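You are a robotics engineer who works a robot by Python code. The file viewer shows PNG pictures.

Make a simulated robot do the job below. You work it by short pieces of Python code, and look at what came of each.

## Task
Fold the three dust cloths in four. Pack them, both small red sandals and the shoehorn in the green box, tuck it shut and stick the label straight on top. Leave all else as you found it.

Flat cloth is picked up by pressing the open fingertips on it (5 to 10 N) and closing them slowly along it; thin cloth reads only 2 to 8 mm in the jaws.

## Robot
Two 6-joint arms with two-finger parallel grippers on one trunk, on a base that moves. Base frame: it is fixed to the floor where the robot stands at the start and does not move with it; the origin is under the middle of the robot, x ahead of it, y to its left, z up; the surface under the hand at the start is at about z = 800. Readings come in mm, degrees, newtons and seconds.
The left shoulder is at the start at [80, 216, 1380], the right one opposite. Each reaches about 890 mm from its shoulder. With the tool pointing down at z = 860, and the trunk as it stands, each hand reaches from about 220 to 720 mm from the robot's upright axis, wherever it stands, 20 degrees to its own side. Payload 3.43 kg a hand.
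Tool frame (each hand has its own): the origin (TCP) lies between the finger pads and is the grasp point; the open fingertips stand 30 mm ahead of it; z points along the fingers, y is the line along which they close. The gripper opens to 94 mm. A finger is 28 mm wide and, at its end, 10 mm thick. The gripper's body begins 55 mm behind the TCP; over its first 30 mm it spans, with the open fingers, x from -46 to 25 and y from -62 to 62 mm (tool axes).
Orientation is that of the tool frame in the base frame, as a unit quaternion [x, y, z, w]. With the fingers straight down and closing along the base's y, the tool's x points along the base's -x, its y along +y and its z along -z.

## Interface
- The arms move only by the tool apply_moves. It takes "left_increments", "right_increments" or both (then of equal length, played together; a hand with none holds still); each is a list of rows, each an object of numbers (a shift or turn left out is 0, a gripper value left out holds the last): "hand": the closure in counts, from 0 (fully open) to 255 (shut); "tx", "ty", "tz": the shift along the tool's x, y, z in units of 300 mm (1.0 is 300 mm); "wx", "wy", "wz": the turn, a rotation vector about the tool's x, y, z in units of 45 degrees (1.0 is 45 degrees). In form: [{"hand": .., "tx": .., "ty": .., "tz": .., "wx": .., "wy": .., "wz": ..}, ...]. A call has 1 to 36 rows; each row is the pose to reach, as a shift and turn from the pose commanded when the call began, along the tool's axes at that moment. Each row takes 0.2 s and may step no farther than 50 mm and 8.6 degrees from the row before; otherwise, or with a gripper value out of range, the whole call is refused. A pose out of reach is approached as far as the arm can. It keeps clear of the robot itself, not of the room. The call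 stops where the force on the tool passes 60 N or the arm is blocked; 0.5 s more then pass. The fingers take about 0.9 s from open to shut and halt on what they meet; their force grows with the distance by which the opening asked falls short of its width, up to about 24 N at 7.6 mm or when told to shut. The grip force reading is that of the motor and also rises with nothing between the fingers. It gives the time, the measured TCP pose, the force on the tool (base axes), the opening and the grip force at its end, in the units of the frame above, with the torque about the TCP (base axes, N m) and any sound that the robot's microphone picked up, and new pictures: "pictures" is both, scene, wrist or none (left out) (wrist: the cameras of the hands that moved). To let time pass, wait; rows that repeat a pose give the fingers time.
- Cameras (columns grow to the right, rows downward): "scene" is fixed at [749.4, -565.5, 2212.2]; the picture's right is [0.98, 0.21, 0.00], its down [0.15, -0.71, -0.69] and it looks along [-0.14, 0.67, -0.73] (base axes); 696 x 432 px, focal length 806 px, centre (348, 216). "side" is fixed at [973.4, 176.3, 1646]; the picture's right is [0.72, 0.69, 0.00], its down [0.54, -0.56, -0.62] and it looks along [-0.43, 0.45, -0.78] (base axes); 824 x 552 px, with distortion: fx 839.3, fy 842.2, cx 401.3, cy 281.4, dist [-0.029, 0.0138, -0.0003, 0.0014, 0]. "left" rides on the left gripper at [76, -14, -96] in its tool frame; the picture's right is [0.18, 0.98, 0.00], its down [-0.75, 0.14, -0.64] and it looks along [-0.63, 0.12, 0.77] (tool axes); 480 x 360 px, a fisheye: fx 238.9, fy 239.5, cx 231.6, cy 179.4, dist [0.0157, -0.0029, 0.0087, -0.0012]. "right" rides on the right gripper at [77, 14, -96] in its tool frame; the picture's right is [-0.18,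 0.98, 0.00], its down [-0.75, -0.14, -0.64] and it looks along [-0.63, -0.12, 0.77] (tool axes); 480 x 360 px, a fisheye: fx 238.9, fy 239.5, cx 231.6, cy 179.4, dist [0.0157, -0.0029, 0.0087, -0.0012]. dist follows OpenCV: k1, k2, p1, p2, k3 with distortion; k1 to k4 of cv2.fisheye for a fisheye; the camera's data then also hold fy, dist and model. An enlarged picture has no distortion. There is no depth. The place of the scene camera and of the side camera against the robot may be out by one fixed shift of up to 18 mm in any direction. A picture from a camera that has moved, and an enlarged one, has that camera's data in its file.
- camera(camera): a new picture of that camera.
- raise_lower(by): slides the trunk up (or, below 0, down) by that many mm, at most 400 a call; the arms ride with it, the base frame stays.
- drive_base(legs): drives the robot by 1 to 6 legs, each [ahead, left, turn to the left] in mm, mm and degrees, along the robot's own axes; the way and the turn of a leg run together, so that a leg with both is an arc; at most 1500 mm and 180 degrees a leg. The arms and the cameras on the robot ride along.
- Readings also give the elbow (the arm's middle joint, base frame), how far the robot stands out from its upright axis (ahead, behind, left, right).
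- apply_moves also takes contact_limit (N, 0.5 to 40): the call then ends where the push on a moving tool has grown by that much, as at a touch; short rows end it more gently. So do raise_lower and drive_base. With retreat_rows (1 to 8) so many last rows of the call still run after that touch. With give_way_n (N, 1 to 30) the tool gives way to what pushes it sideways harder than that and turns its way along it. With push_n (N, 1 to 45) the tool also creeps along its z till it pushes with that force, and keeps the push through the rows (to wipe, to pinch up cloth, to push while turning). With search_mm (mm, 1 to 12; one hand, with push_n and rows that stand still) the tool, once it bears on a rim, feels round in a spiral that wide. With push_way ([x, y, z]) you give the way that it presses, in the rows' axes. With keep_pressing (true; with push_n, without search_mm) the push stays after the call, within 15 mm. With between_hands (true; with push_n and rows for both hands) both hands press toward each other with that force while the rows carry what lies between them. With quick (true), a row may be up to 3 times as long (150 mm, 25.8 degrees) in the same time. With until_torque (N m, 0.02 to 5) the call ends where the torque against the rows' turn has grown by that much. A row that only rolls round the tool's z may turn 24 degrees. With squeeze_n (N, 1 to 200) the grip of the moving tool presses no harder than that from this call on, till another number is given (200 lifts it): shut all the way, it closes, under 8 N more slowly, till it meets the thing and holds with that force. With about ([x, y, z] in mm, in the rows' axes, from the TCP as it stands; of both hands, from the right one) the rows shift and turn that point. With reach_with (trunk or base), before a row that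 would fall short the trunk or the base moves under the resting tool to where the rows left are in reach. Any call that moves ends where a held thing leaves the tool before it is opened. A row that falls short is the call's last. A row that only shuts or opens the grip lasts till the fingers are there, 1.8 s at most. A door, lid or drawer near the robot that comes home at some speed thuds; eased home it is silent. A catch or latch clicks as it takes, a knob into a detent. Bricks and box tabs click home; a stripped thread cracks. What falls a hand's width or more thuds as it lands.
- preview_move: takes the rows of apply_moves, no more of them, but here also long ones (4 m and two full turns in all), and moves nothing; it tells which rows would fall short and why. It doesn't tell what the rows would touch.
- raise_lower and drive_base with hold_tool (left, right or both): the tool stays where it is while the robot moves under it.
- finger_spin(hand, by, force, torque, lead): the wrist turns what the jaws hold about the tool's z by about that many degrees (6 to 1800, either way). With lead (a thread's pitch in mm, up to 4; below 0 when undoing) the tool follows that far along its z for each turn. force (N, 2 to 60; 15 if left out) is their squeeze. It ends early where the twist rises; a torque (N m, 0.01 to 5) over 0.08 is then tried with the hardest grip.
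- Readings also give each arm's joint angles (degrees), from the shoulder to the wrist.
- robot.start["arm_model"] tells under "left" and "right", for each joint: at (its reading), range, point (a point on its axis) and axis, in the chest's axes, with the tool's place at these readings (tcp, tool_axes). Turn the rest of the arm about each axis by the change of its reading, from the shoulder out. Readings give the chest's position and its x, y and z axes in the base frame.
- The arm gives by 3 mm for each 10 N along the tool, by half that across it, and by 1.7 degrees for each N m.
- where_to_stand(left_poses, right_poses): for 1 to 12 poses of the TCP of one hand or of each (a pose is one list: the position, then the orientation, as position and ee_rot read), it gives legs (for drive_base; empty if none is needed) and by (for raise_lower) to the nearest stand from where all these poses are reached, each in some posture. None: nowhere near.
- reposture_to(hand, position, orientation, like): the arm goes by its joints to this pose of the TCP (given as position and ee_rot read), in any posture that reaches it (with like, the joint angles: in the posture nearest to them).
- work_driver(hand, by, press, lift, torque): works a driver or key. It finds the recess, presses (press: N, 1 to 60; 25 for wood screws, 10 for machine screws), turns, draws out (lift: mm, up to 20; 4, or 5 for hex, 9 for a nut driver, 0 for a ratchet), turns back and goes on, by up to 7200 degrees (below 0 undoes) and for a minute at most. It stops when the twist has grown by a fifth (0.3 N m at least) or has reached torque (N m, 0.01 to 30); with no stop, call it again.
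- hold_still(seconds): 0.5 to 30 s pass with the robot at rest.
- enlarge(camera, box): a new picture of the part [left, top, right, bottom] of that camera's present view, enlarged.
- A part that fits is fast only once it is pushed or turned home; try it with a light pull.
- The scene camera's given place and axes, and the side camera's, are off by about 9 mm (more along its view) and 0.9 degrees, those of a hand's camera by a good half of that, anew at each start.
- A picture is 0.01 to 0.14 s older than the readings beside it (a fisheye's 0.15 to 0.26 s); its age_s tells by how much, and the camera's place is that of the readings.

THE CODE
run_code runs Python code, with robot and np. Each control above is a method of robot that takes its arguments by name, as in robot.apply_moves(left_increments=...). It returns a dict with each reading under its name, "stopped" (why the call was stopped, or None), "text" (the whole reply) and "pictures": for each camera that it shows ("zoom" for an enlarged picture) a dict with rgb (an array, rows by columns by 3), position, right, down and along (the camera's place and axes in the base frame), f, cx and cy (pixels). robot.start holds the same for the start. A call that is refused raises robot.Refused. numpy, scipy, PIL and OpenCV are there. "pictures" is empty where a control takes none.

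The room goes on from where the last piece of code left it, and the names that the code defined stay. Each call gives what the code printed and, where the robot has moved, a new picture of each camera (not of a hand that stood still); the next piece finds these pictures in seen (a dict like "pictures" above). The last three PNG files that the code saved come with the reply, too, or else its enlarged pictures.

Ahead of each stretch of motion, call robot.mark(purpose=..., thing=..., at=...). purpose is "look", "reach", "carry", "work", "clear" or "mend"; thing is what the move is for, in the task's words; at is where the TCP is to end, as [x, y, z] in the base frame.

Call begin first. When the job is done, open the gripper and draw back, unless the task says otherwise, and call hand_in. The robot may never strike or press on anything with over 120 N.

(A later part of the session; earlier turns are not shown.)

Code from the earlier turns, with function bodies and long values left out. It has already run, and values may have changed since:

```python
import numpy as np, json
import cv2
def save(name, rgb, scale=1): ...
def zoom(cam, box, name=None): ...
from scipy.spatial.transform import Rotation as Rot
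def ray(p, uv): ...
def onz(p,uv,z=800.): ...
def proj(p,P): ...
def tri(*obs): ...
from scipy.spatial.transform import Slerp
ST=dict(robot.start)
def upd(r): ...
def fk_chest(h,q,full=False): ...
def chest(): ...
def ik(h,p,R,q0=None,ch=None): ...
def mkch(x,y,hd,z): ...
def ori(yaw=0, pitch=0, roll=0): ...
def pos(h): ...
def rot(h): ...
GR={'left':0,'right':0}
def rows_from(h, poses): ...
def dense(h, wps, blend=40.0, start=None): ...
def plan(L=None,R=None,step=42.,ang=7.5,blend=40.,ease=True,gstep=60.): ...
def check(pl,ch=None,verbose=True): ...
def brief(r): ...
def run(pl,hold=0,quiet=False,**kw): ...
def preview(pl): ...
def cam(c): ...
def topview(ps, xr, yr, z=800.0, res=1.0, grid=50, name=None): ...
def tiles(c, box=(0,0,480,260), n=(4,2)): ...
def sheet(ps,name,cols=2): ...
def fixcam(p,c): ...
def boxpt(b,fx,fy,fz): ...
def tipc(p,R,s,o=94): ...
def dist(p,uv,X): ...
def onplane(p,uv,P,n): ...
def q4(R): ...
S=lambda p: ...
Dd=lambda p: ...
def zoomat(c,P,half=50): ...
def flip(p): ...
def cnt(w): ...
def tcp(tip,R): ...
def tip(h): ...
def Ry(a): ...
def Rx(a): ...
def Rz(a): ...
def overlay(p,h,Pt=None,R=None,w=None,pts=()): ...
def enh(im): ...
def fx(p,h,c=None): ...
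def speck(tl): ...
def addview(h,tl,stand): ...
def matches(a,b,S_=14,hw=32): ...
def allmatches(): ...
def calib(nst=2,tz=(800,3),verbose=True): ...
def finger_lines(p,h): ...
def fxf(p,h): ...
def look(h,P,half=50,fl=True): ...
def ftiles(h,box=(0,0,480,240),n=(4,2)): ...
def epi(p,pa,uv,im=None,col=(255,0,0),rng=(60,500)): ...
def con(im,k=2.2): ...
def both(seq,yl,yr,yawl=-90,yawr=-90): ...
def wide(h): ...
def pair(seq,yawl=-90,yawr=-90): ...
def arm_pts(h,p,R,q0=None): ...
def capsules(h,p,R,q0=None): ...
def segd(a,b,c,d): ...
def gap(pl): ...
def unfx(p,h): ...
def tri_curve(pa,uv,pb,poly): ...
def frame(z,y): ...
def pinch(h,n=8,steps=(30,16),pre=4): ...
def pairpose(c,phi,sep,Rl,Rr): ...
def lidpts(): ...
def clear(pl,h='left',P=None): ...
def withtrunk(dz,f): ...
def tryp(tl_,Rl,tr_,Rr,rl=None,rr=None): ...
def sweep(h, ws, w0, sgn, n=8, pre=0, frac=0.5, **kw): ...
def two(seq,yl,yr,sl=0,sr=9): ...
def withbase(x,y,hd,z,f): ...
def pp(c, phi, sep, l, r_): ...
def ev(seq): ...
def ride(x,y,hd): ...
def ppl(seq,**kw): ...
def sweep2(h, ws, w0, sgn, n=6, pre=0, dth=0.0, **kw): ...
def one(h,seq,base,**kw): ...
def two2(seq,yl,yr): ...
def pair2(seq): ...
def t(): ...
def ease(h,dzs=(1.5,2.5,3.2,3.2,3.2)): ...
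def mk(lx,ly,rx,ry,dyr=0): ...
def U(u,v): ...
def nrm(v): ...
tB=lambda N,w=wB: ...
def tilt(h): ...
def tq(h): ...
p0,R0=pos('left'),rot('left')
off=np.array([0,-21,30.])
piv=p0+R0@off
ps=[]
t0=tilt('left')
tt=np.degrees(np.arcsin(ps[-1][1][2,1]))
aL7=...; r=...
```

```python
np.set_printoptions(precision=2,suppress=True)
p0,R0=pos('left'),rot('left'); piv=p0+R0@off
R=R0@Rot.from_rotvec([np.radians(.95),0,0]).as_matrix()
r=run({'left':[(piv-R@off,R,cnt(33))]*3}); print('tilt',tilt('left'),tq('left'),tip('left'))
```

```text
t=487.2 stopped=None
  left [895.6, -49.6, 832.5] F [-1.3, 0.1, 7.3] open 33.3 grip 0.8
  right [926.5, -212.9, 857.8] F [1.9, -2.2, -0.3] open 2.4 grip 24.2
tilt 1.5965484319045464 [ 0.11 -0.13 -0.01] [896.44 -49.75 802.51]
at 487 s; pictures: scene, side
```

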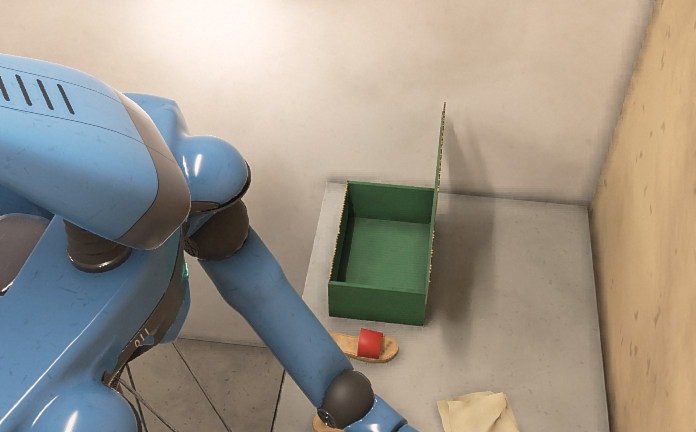

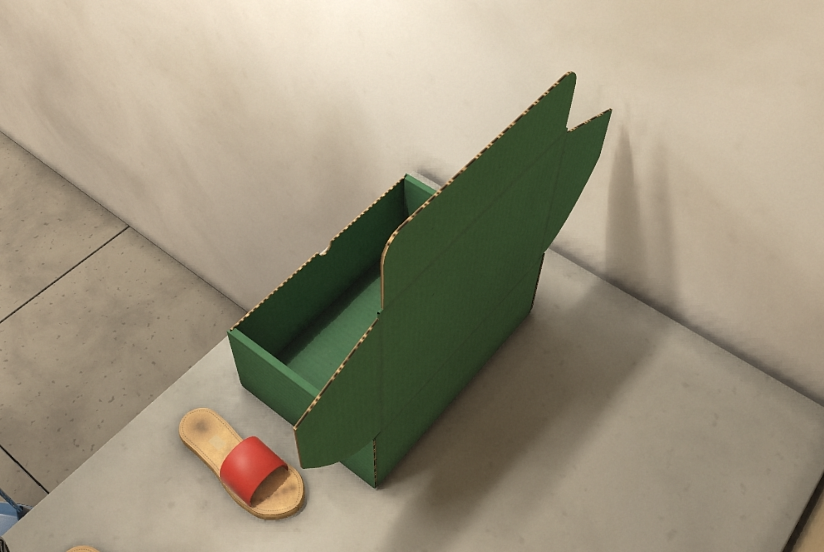

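```python
r=sweep2('left',[29.5,26,22.5,19],33,+1,n=9,pre=1,dth=.5); print('tilt',tilt('left'),tq('left'),tip('left'))
aL7=look('left',tip('left'),55); save('a.png',cv2.resize(con(aL7,1.6),None,fx=1.4,fy=1.4,interpolation=cv2.INTER_CUBIC))
```

```text
t=488.6 stopped=None
  left [901.5, -51.6, 832.5] F [-1.1, -0.5, 8.0] open 18.6 grip 0.2
  right [926.5, -212.9, 857.8] F [0.2, -0.5, -1.1] open 2.4 grip 23.9
tilt 2.1962711575183076 [ 0.25 -0.14 -0.04] [902.61 -51.92 802.52]
at 489 s; pictures: scene, left, side, a.png
```

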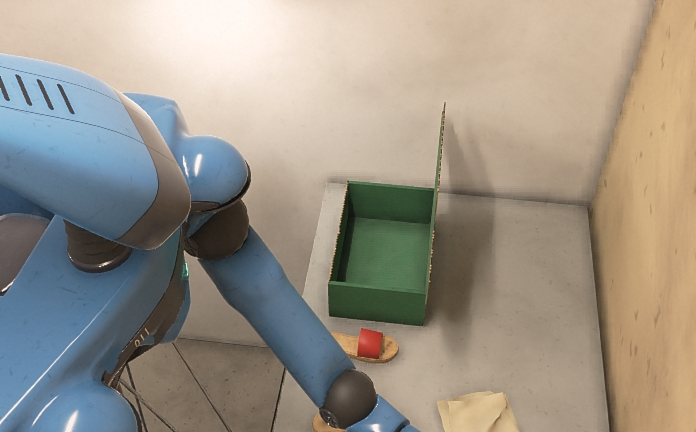

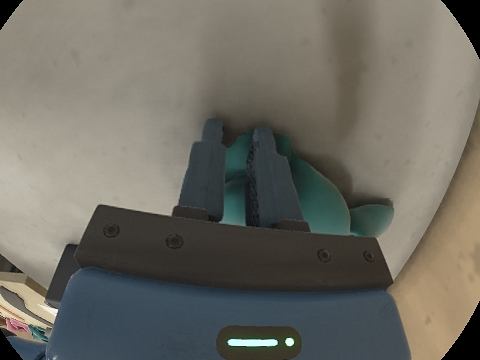

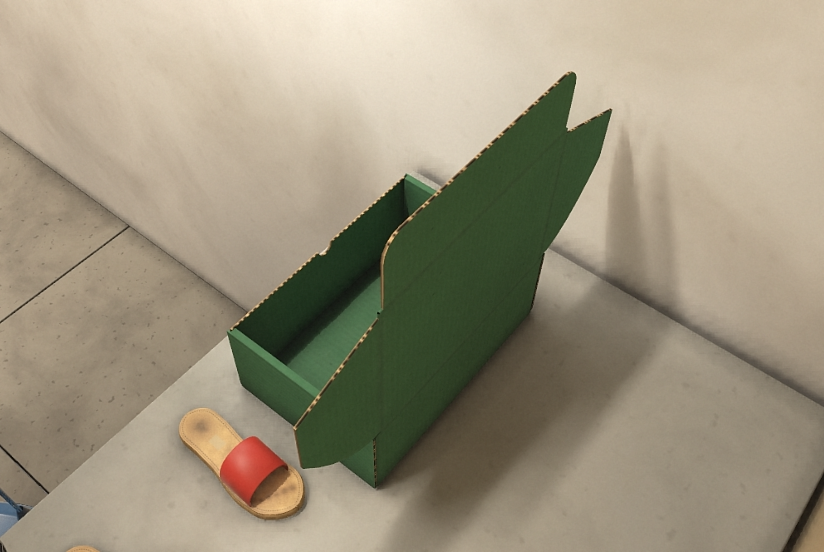

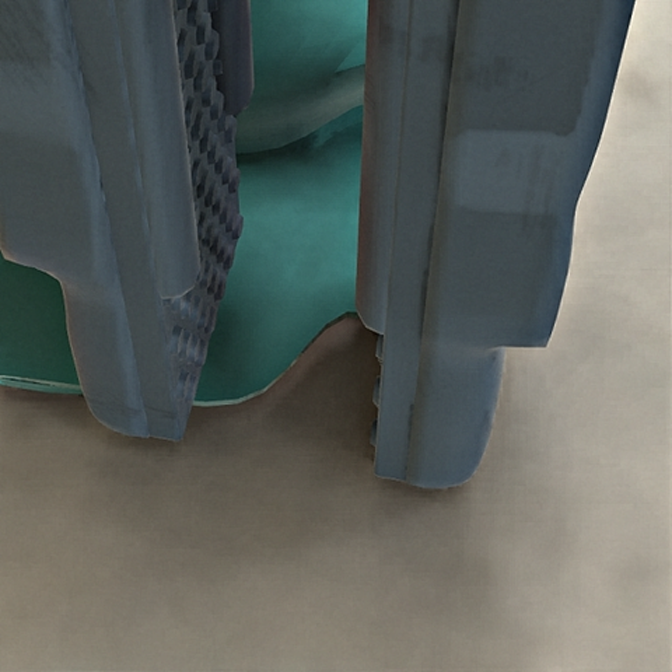

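```python
r=sweep2('left',[15,11.5,8,3.7,3.7,3.7],18.6,+1,n=9,pre=0,dth=.6)
r=upd(robot.apply_moves(left_increments=[dict(tx=0.,hand=255)],push_n=6)); GR['left']=255; brief(r)
aL7=look('left',tip('left'),55); save('a.png',cv2.resize(con(aL7,1.6),None,fx=1.4,fy=1.4,interpolation=cv2.INTER_CUBIC))
```

```text
t=489.9 stopped=None
  left [907.1, -53.5, 832.5] F [-2.2, 1.5, 8.8] open 3.6 grip 0.0
  right [926.4, -212.9, 857.8] F [0.5, -0.1, -0.3] open 2.4 grip 23.8
t=490.7 stopped=None
  left [907.5, -53.9, 832.7] F [0.1, 0.8, 6.0] open 1.8 grip 24.0
  right [926.8, -212.9, 857.6] F [0.4, -0.5, -0.5] open 2.4 grip 24.0
at 491 s; pictures: scene, left, side, a.png
```

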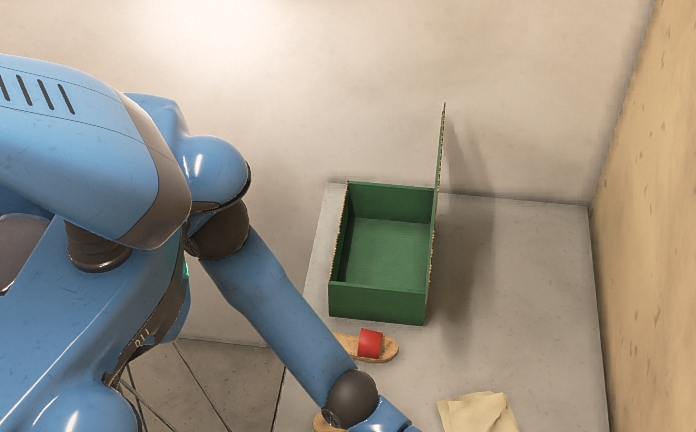

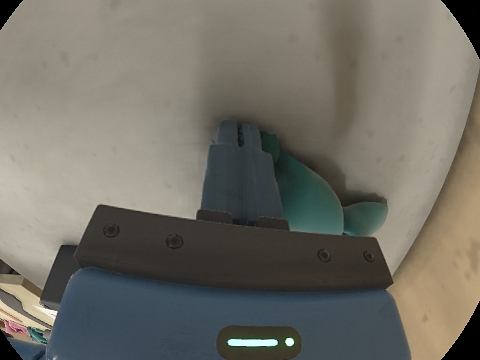

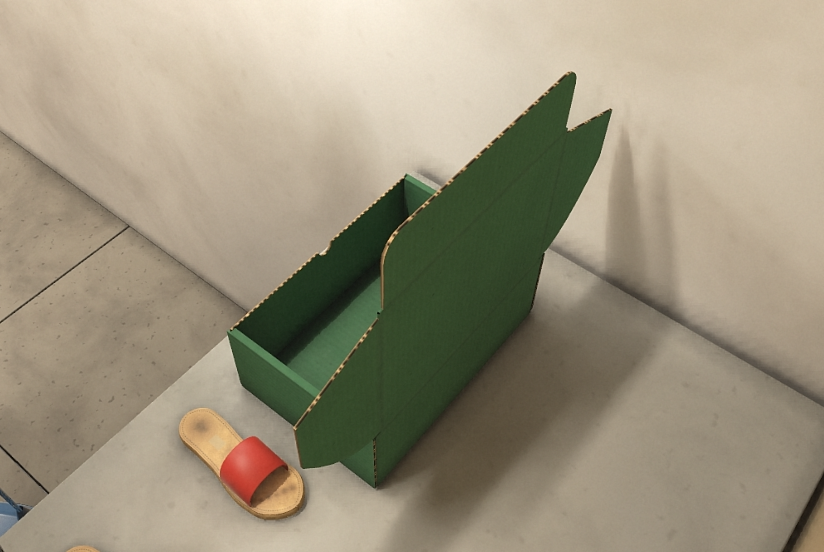

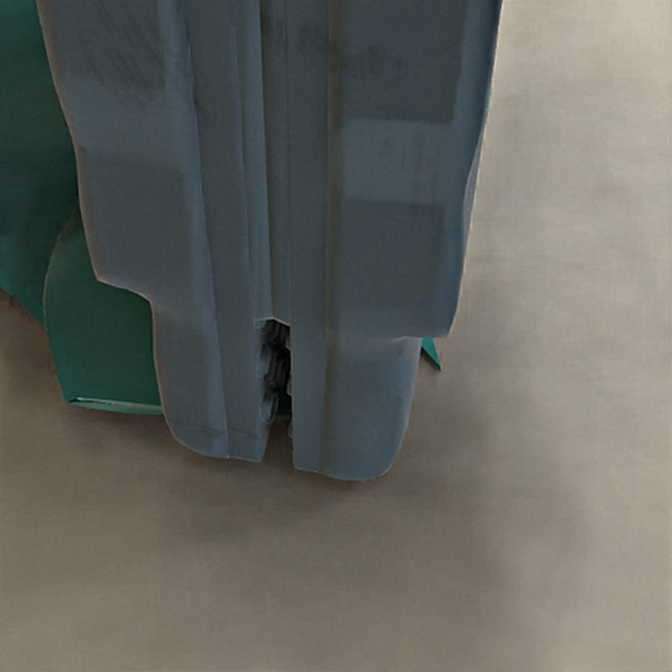

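```python
Rl35=Ry(35)@ori(-90); Rr35=Ry(35)@ori(90)
Rl0,Rr0=rot('left'),rot('right')
sl=lambda A_,B_,t:Slerp([0,1],Rot.from_matrix([A_,B_]))(t).as_matrix()
L=[];Rr_=[]
for tl_,tr_,t in [((906,-50,850),(938,-186,875),.15),((895,10,960),(905,-150,980),.7),((880,85,1030),(880,-135,1050),1)]:
    a_=sl(Rl0,Rl35,t); b_=sl(Rr0,Rr35,t); L.append((tcp(tl_,a_),a_,255)); Rr_.append((tcp(tr_,b_),b_,255))
pl=plan(L=L,R=Rr_,step=26,ang=6)
ok=check(pl); gap(pl); clear(pl)
if ok:
    robot.mark(purpose='carry',thing='teal dust cloth (lift and spread)',at=[863,85,1125])
    r=run(pl)
    if not r['stopped']:
        r=upd(robot.raise_lower(by=70)); brief(r)
    print(tip('left'),tip('right'))
```

```text
left 12 rows; worst ik err 0.0 
   qmin [ -26.54   24.31    0.     55.54  -11.15 -110.64  -82.78] qmax [-18.39  40.9    0.   120.26  -1.06 -92.66 -76.47] 
   qend [ -18.39   24.31    0.    120.26  -11.15 -110.64  -78.73]
right 12 rows; worst ik err 0.0 
   qmin [ -12.84   14.11    0.     91.49   -8.04 -114.37 -112.4 ] qmax [  9.37  25.74   0.   123.13  31.64 -72.59 -82.75] 
   qend [ -12.84   25.74    0.    123.13   -8.04 -114.37  -82.75]
least gap between arms 68 (parts 5,5) at row 5
left arm to obstacle: 183 (part 6, row 11)
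t=493.6 stopped=None
  left [862.9, 85.9, 1052.1] F [1.9, -0.7, -1.0] open 1.8 grip 24.4
  right [863.7, -133.6, 1074.3] F [-0.2, -0.5, -1.6] open 2.4 grip 23.8
t=495.1 stopped=None
  left [863.1, 85.6, 1121.2] F [0.7, 0.2, 0.4] open 1.8 grip 24.0
  right [863.6, -134.2, 1143.2] F [2.6, -1.2, 0.7] open 2.4 grip 23.9
[ 880.12   85.6  1096.49] [ 880.73 -134.25 1118.57]
at 495 s; pictures: scene, right, left, side
```

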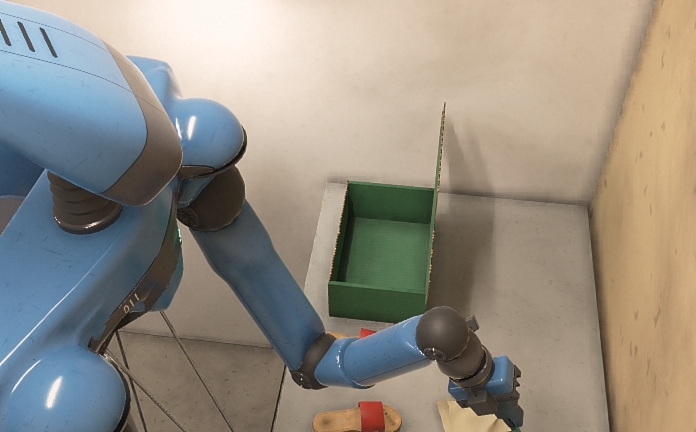

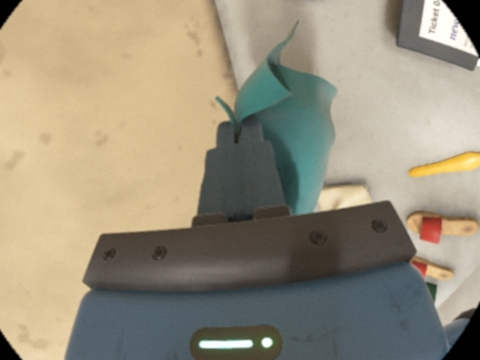

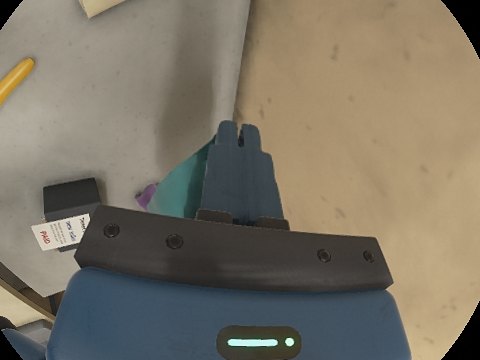

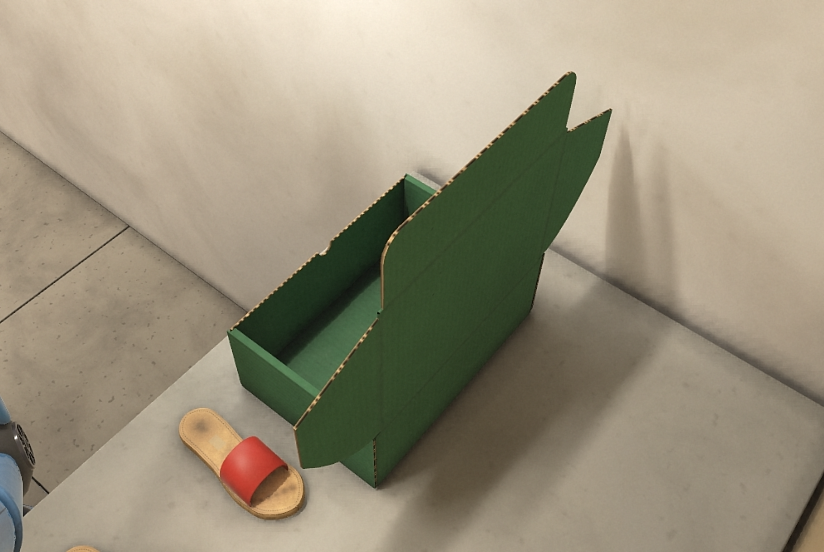

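```python
a=flip(fx(zoom('right',[190,0,370,180]),'right')); b=flip(fx(zoom('left',[110,90,270,250]),'left')); c=zoom('scene',[420,330,560,432])
sheet([con(a,1.5),con(b,1.5)],'a.png'); save('b.png',c['rgb'])
```

```text
at 497 s; pictures: a.png, b.png
```

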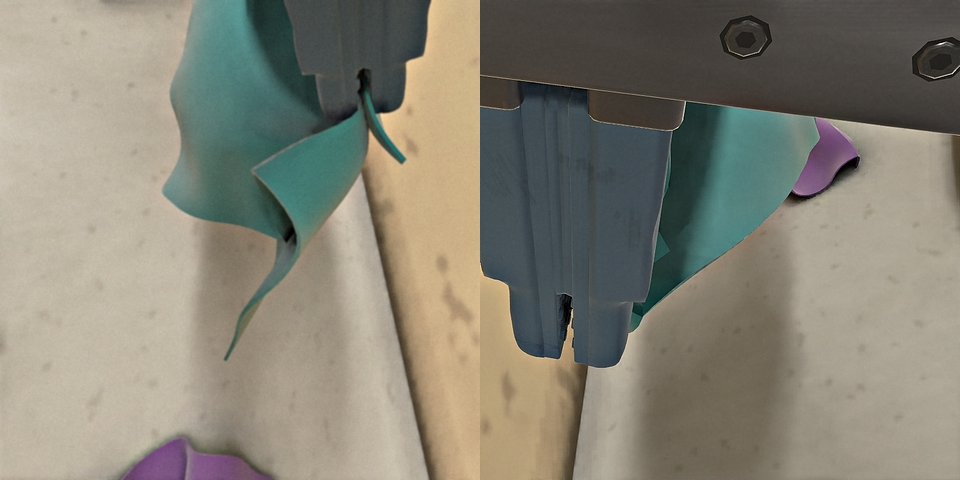

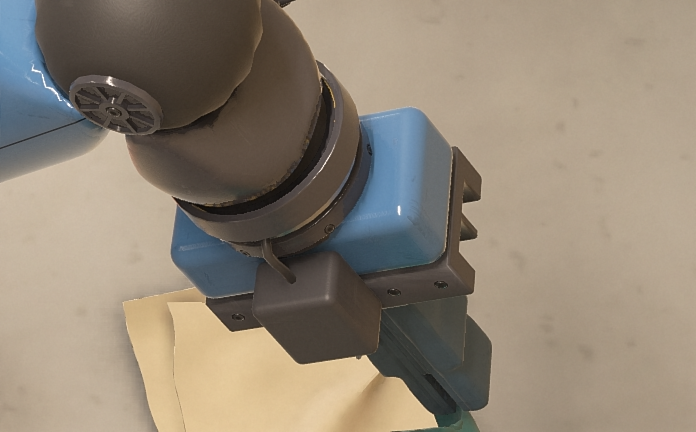

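```python
robot.mark(purpose='work',thing='teal dust cloth (spread)',at=[863,110,1121])
p0,R0=pos('left'),rot('left')
r=run({'left':[(p0+[0,d,0],R0,255) for d in (5,10,14,18,21,24)]},contact_limit=5)
print(tip('left'),tip('right'))
a=flip(fx(zoom('right',[190,0,370,180]),'right')); b=flip(fx(zoom('left',[110,90,270,250]),'left')); c=zoom('scene',[450,370,540,432])
sheet([con(a,1.5),con(b,1.5)],'a.png'); save('b.png',c['rgb'])
```

```text
t=498.4 stopped=None
  left [863.0, 109.3, 1122.1] F [0.2, -1.1, -0.6] open 1.8 grip 23.7
  right [863.5, -133.8, 1143.8] F [2.3, 1.3, 1.2] open 2.4 grip 24.0
[ 880.05  109.26 1097.42] [ 880.55 -133.76 1119.12]
at 499 s; pictures: scene, left, side, a.png, b.png
```

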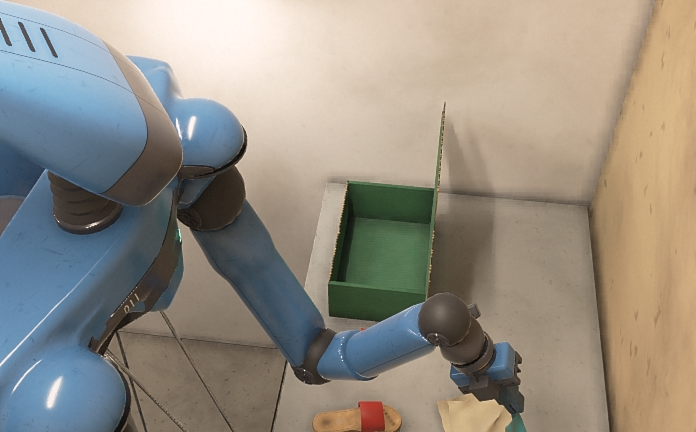

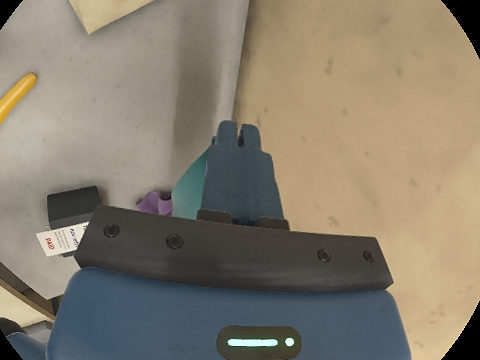

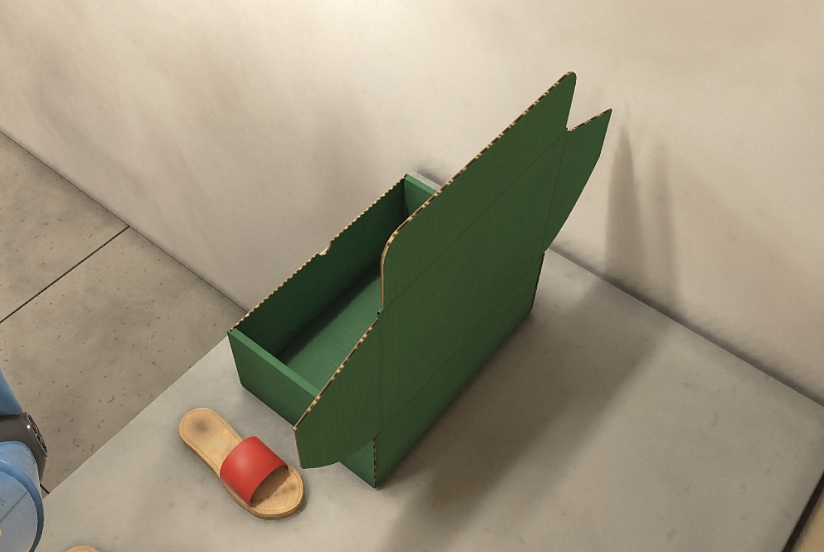

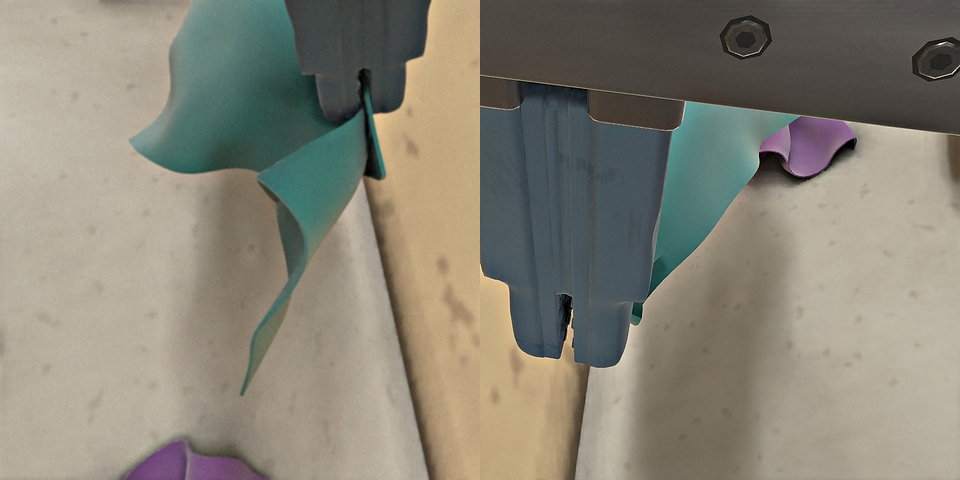

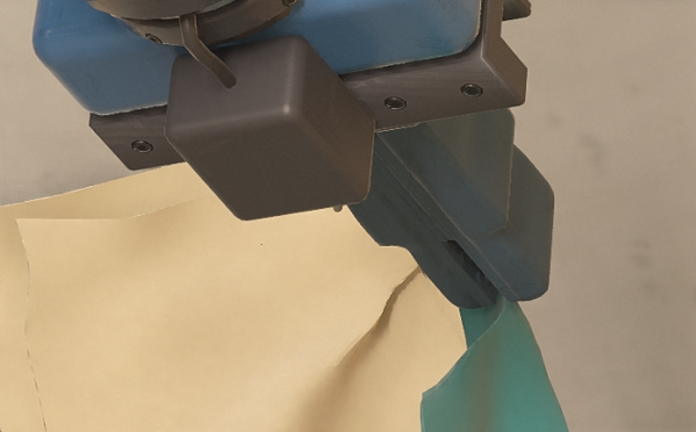

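```python
r=upd(robot.hold_still(seconds=2))
a=flip(fx(zoom('right',[190,0,370,180]),'right')); a2=flip(fx(zoom('right',[230,90,370,230]),'right')); b=flip(fx(zoom('left',[130,110,250,230]),'left'))
sheet([con(a,1.5),con(a2,1.5),con(b,1.5)],'a.png',3)
for z in (900,870,850): print(z,onz(a,(243,392),z).round(),onz(a,(130,142),z).round(),onz(a,(200,172),z).round())
print(onplane(a,(380,176),tip('right'),rot('right')[:,1]) , rot('right').T@(onplane(a,(380,176),tip('right'),rot('right')[:,1])-tip('right')))
```

```text
900 [ 933. -199.  900.] [854. -58. 900.] [901. -76. 900.]
870 [ 946. -199.  870.] [859. -44. 870.] [911. -63. 870.]
850 [ 954. -198.  850.] [862. -34. 850.] [917. -55. 850.]
[ 879.74 -166.09 1120.38] [32.23 -0.   -1.46]
at 503 s; pictures: scene, side, a.png
```

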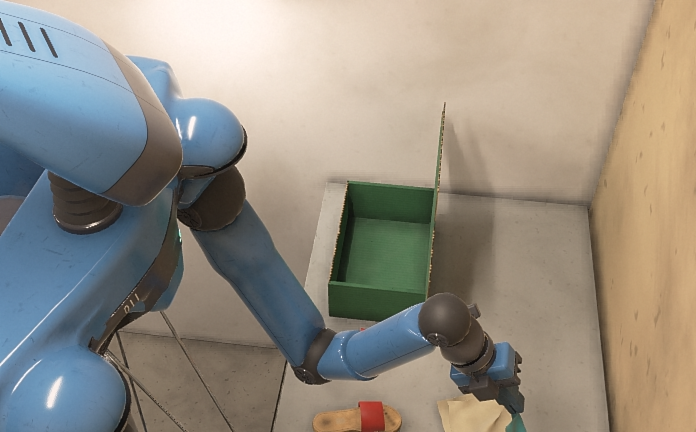

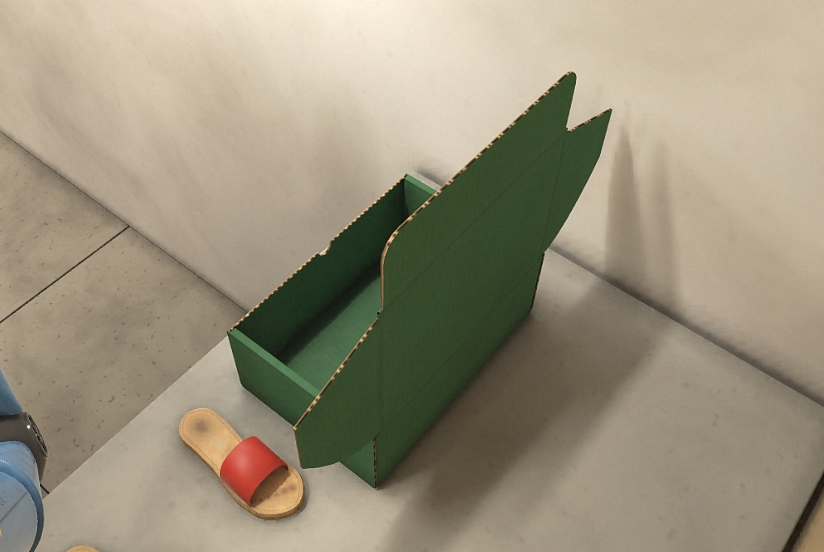

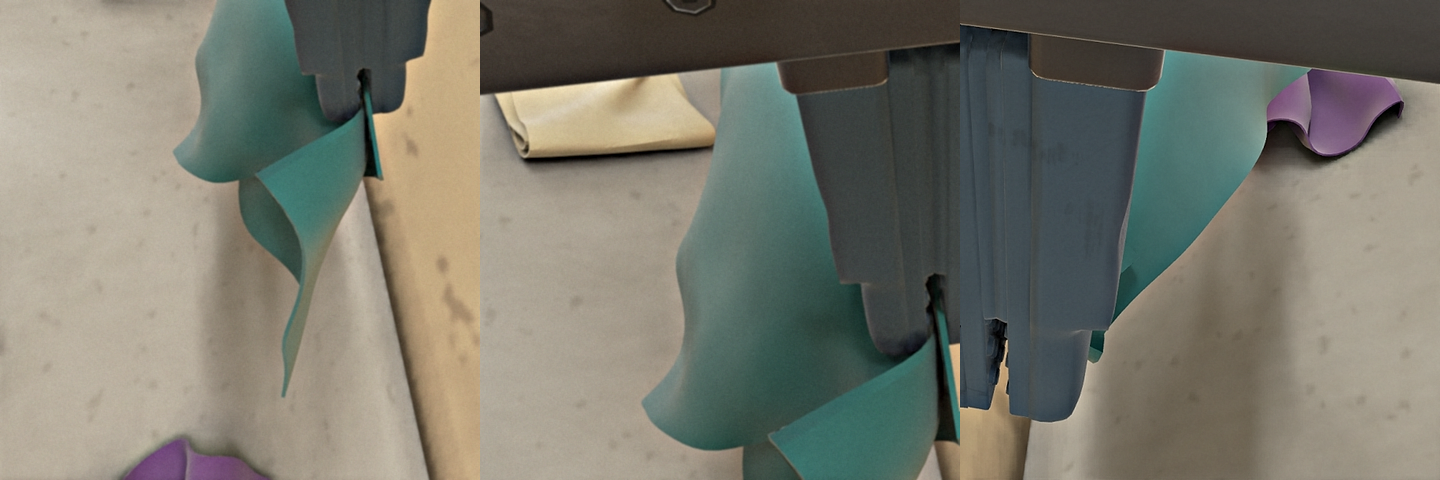

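```python
r=upd(robot.hold_still(seconds=5))
a=flip(fx(zoom('right',[210,10,370,170]),'right')); b=flip(fx(zoom('left',[130,110,250,230]),'left')); a2=flip(fx(zoom('right',[240,100,360,220]),'right'))
sheet([con(a,1.5),con(a2,1.5),con(b,1.5)],'a.png',3)
for P in [(880,117,860),(880,117,950),(880,117,1050),(880,-20,840),(880,-166,840)]: print(P,proj(a,P).round(),proj(a2,P).round(),proj(b,P).round())
```

```text
(880, 117, 860) [190. -27.] [144. 151.] [475. 753.]
(880, 117, 950) [228. -97.] [205.  37.] [373. 661.]
(880, 117, 1050) [ 282. -200.] [ 292. -129.] [189. 496.]
(880, -20, 840) [163. 130.] [100. 403.] [453. 399.]
(880, -166, 840) [128. 380.] [ 43. 805.] [427. 155.]
at 508 s; pictures: scene, side, a.png
```

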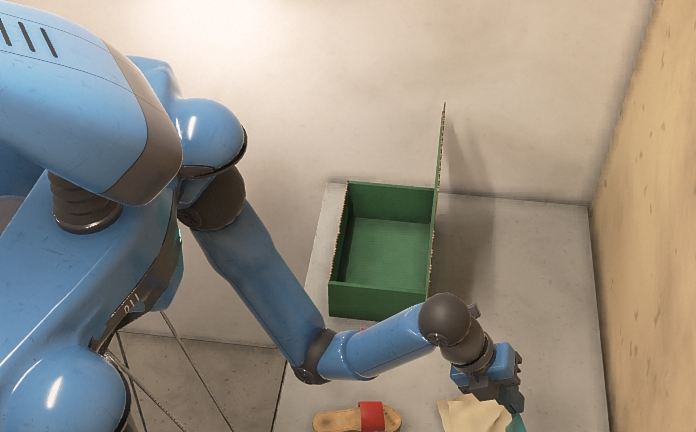

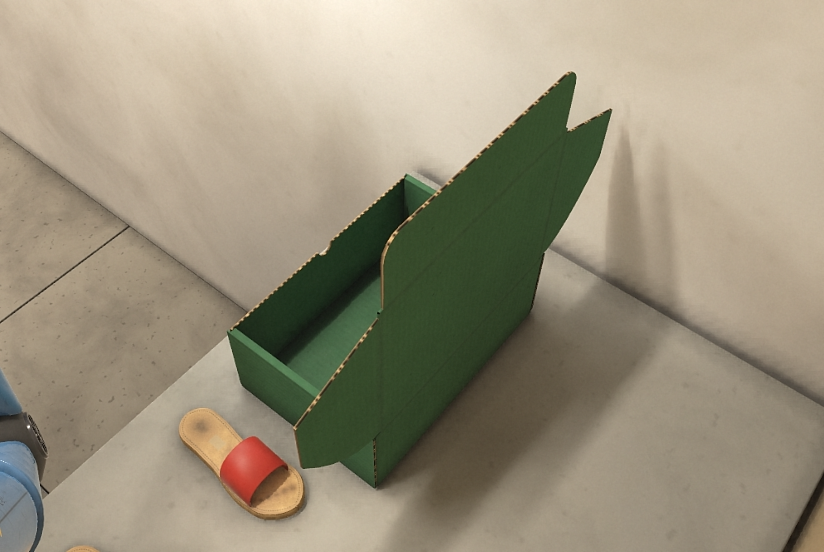

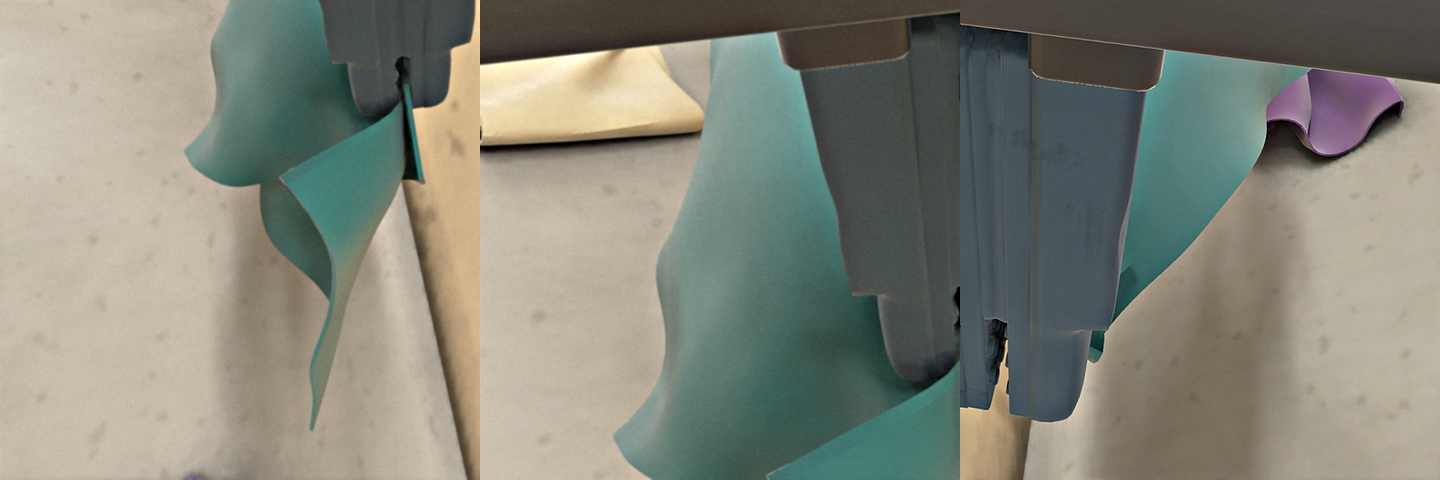

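```python
sil=[(150,330),(185,295),(225,250),(265,205),(298,160),(307,125),(310,108),(350,70)]
for p in [(135,437),(160,410),(183,365),(184,320),(177,270),(190,225),(212,170),(228,100),(230,40)]:
    X,e=tri_curve(a2,p,b,sil); print(p,X.round(),round(e,1))
im=np.ascontiguousarray(con(b,1.5)); im=epi(b,a2,(135,437),im); im=epi(b,a2,(177,270),im,(0,0,255)); im=epi(b,a,(312,430),im,(255,255,0))
save('a.png',cv2.resize(im,None,fx=1.5,fy=1.5))
c=zoom('scene',[480,390,544,432]); save('b.png',con(c,1.5))
```

```text
(135, 437) [869. -93. 969.] 5.3
(160, 410) [870. -87. 975.] 2.0
(183, 365) [872. -76. 982.] 0.1
(184, 320) [868. -66. 991.] 0.0
(177, 270) [ 863.  -55. 1001.] 0.6
(190, 225) [ 862.  -43. 1009.] 0.0
(212, 170) [ 865.  -27. 1018.] 0.0
(228, 100) [ 865.   -7. 1030.] 0.0
(230, 40) [ 861.   10. 1041.] 0.0
at 508 s; pictures: a.png, b.png
```

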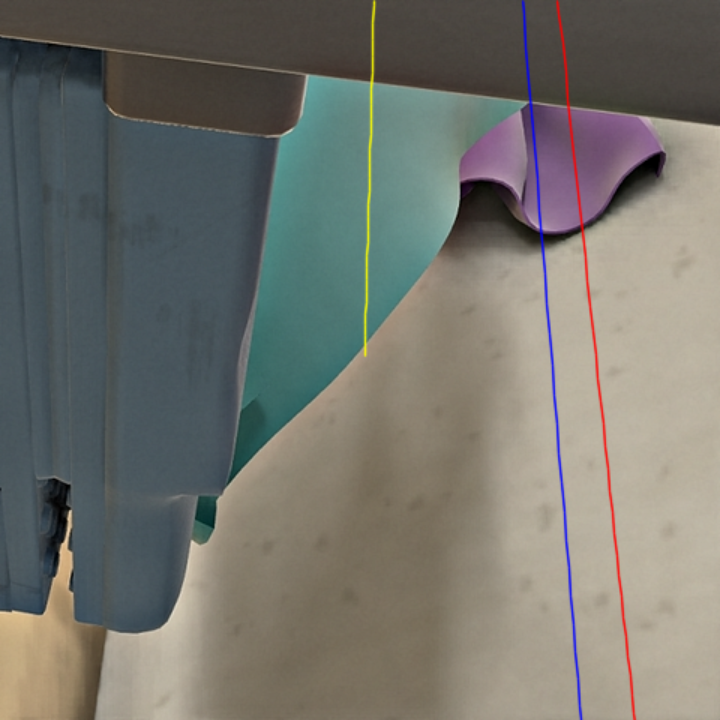

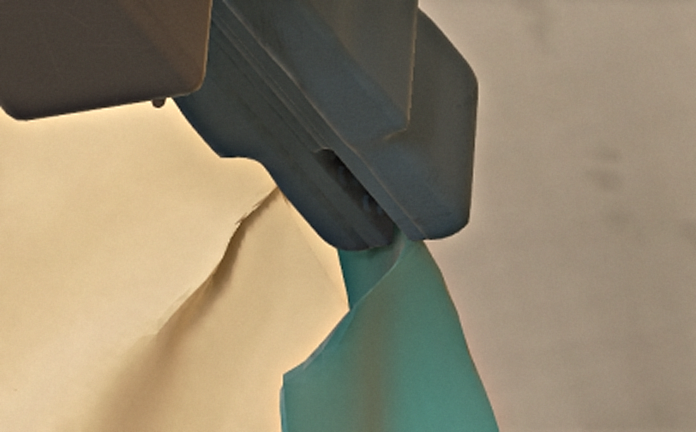

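```python
z1=flip(fx(zoom('right',[205,75,305,175]),'right')); z2=flip(fx(zoom('right',[235,60,315,140]),'right'))
save('a.png',cv2.resize(con(z1,2),None,fx=1.8,fy=1.8,interpolation=cv2.INTER_CUBIC)); save('b.png',cv2.resize(con(z2,2),None,fx=1.8,fy=1.8,interpolation=cv2.INTER_CUBIC))
```

```text
at 508 s; pictures: a.png, b.png
```

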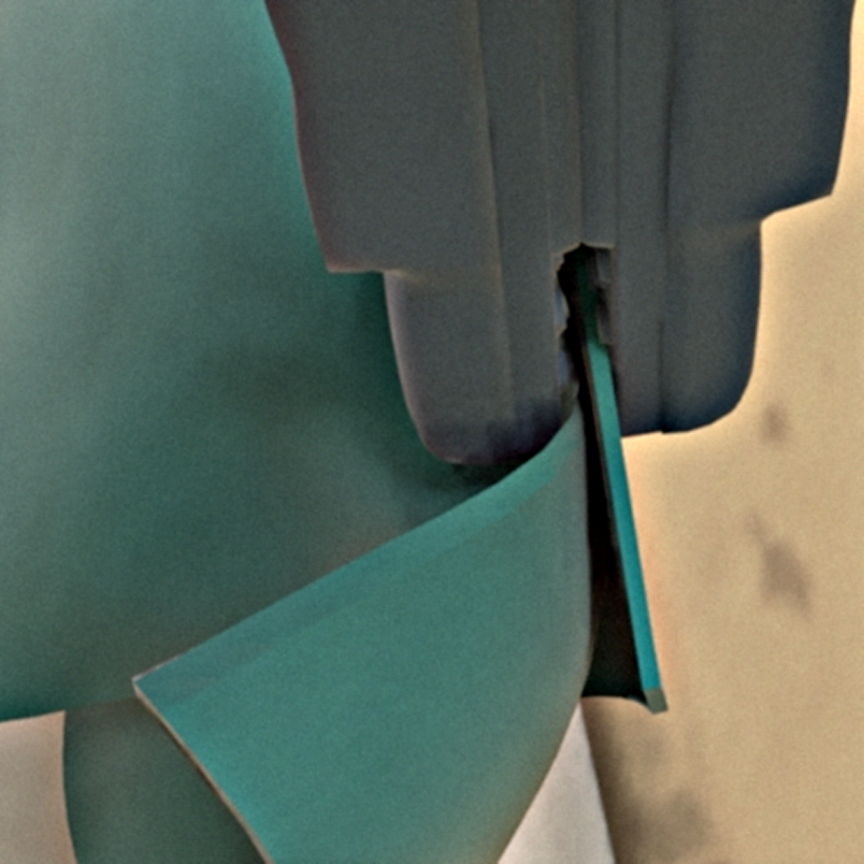

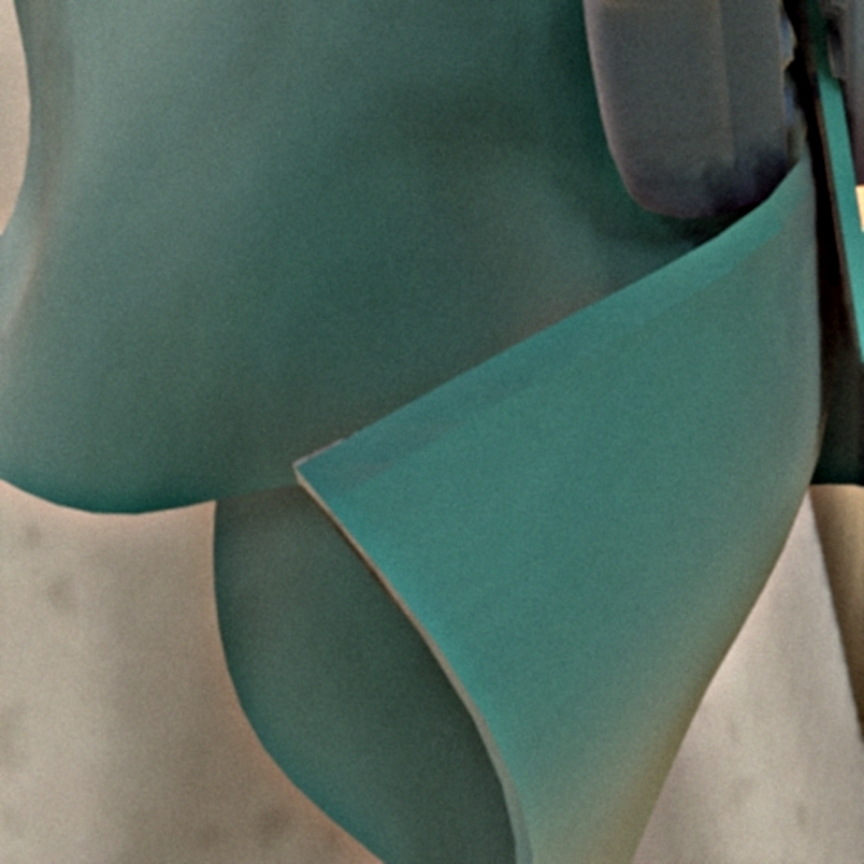

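```python
RT=ori(60,78)
for Rl in (Ry(45)@ori(-90),Rx(20)@Ry(45)@ori(-90),Rx(35)@Ry(45)@ori(-90),Rz(-20)@Rx(20)@Ry(50)@ori(-90)):
    withbase(287.6,-5,0,1450,lambda:tryp((900,10,1238),Rl,(900,0,1000),RT,rl=-80,rr=-30))
print(ST['right_joint angles'],ST['left_joint angles'],ST['chest position'])
```

```text
L [ -29.   30.    0.  117.  -21. -105.  -74.] 0  R [ -3.  11.   0.  77.  77. -57. -85.] 0 | least gap between arms 175 (parts 7,5) at row 0
left arm to obstacle: 242 (part 0, row 0)
  L [ -35.   32.    0.  110.  -39. -105.  -87.] 0  R [ -3.  11.   0.  77.  77. -57. -85.] 0 | least gap between arms 174 (parts 7,5) at row 0
left arm to obstacle: 268 (part 0, row 0)
  L [ -39.   33.    0.  104.  -51. -103.  -94.] 0  R [ -3.  11.   0.  77.  77. -57. -85.] 0 | least gap between arms 172 (parts 7,5) at row 0
left arm to obstacle: 283 (part 0, row 0)
  L [ -28.   25.    0.  121.  -19.  -96. -102.] 0  R [ -3.  11.   0.  77.  77. -57. -85.] 0 | least gap between arms 174 (parts 7,5) at row 0
left arm to obstacle: 240 (part 0, row 0)
[-12.9, 25.9, 0.0, 123.0, -8.0, -114.6, -82.6] [-15.0, 23.4, 0.0, 121.6, -9.0, -111.0, -80.8] [289.2, -5.1, 1369.9]
at 508 s; pictures: none, as the robot has not moved
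```

```python
oL=np.array([-14,0,26.]); oR=np.array([-14,0,18.])
gl=pos('left')+rot('left')@oL; gr=pos('right')+rot('right')@oR; d0=np.linalg.norm(gl-gr); print(gl,gr,d0)
robot.mark(purpose='mend',thing='teal dust cloth (drop the stray hem from the right jaws)',at=[885,-25,1006])
r=upd(robot.raise_lower(by=80)); brief(r)
RlT=Rx(35)@Ry(45)@ori(-90)
Rl0,Rr0=rot('left'),rot('right'); gl=pos('left')+Rl0@oL; gr=pos('right')+Rr0@oR
m0=(gl+gr)/2; m1=np.array([895,-5,1122.]); th0=np.degrees(np.arctan2((gl-gr)[2],(gl-gr)[1]))
L=[];Rr_=[]
for t in np.linspace(0,1,9)[1:]:
    th=np.radians(th0+(92-th0)*t); u=np.array([0,np.cos(th),np.sin(th)])*(d0-5)/2; m=m0+(m1-m0)*t
    a_=sl(Rl0,RlT,t); b_=sl(Rr0,RT,t); L.append((m+u-a_@oL,a_,255)); Rr_.append((m-u-b_@oR,b_,255))
pl=plan(L=L,R=Rr_,step=24,ang=6,blend=5)
ok=check(pl); gap(pl); clear(pl)
if ok:
    r=run(pl); r=upd(robot.hold_still(seconds=3)); print(tip('left'),tip('right'))
    z1=look('right',tip('right'),90); z2=look('left',tip('right'),70); sheet([con(z1,1.5),con(z2,1.5)],'a.png')
```

```text
[ 877.77   95.26 1100.73] [ 873.73 -119.78 1129.11] 216.94326656356765
t=509.5 stopped=None
  left [863.1, 109.0, 1201.2] F [-0.2, -0.5, 0.9] open 1.8 grip 23.7
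  right [863.6, -133.6, 1223.4] F [0.7, 1.5, 0.2] open 2.4 grip 24.0
left 15 rows; worst ik err 0.0 
   qmin [ -39.7    23.72    0.    103.96  -51.6  -112.62  -94.86] qmax [ -15.64   32.58    0.    121.75  -10.57 -102.97  -81.7 ] 
   qend [ -39.7    32.58    0.    103.96  -51.6  -102.97  -93.32]
right 15 rows; worst ik err 0.0 
   qmin [ -11.75    8.81    0.     77.11   -4.7  -112.7   -85.09] qmax [  0.01  24.61   0.   122.42  77.3  -56.37 -68.98] 
   qend [ -3.86  10.28   0.    77.11  77.3  -56.37 -85.09]
least gap between arms 135 (parts 5,5) at row 0
left arm to obstacle: 202 (part 0, row 0)
t=513.8 stopped=None
  left [877.1, -7.0, 1250.6] F [0.7, 3.2, -4.7] open 1.8 grip 24.3
  right [885.8, -20.9, 1007.8] F [-0.9, -3.5, 3.7] open 2.7 grip 23.9
[ 898.35    5.14 1233.44] [ 900.55    4.55 1001.64]
at 517 s; pictures: scene, right, left, side, a.png
```

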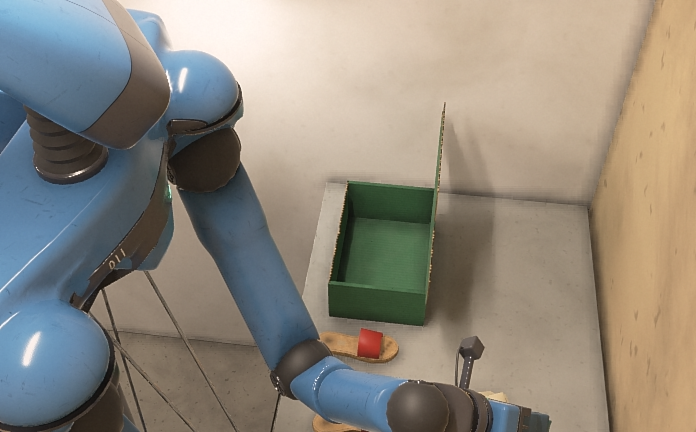

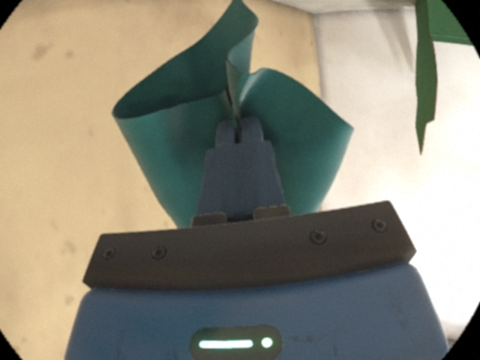

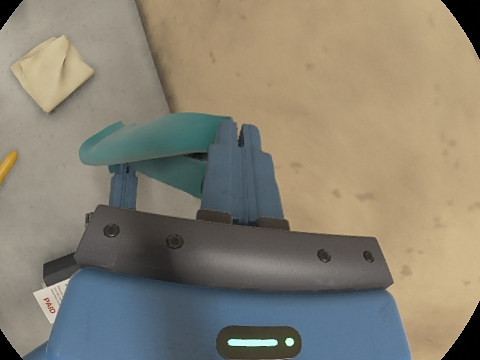

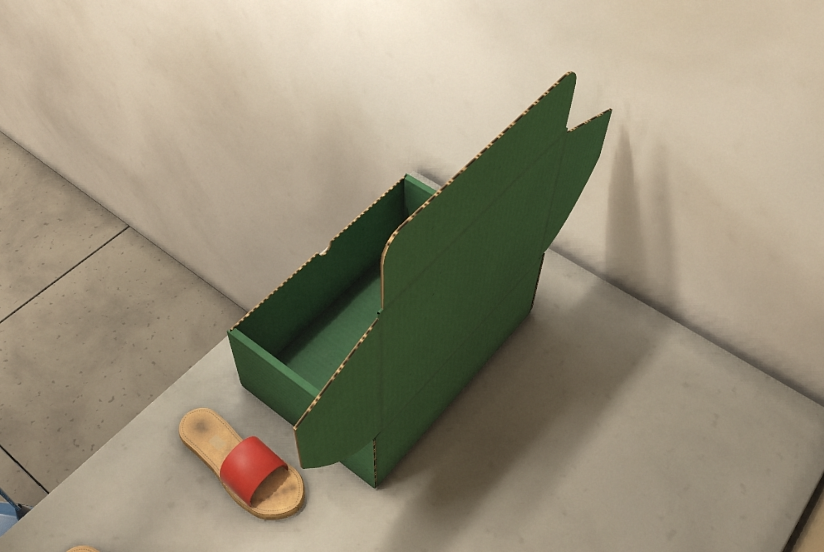

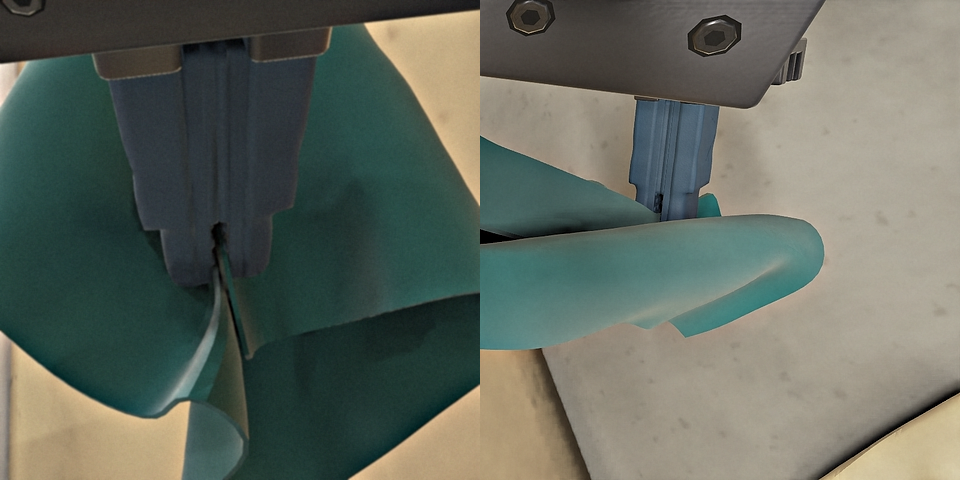

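```python
RT2=ori(8,80); Rr0=rot('right'); gr=pos('right')+Rr0@oR; pL,RlT_=pos('left'),rot('left')
Rr_=[];L=[]
for t in (.25,.5,.75,1):
    b_=sl(Rr0,RT2,t); Rr_.append((gr+np.array([-8,-8,0])*t-b_@oR,b_,255)); L.append((pL+[0,0,-6*min(1,2*t)],RlT_,255))
pl=plan(L=L,R=Rr_,step=24,ang=6,blend=3)
ok=check(pl); gap(pl)
if ok:
    r=run(pl); r=upd(robot.hold_still(seconds=2)); print(tip('left'),tip('right'))
    z1=flip(fx(zoom('right',[120,0,360,240]),'right')); z2=look('left',tip('right'),70); sheet([con(z1,1.5),con(z2,1.5)],'a.png')
```

```text
left 10 rows; worst ik err 0.0 
   qmin [ -39.6    31.86    0.    103.87  -51.51 -102.79  -93.38] qmax [ -39.6    32.39    0.    104.09  -51.38 -102.32  -92.78] 
   qend [ -39.6    31.86    0.    103.87  -51.38 -102.32  -92.78]
right 10 rows; worst ik err 0.0 
   qmin [-30.9   -2.05   0.    79.34 -68.37 -52.63 -84.16] qmax [-4.55  8.57  0.   91.09 77.01 -9.46 70.67] 
   qend [-30.9   -0.81   0.    89.44 -68.37 -24.35  70.67]
least gap between arms 90 (parts 0,1) at row 9
t=519.7 stopped=None
  left [876.5, -6.6, 1245.9] F [1.8, 0.7, 0.3] open 1.8 grip 24.6
  right [867.6, -13.7, 1006.4] F [-0.8, 0.2, 0.4] open 2.4 grip 24.0
[ 897.78    5.33 1228.41] [ 896.9    -9.4  1000.83]
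at 522 s; pictures: scene, right, left, side, a.png
```

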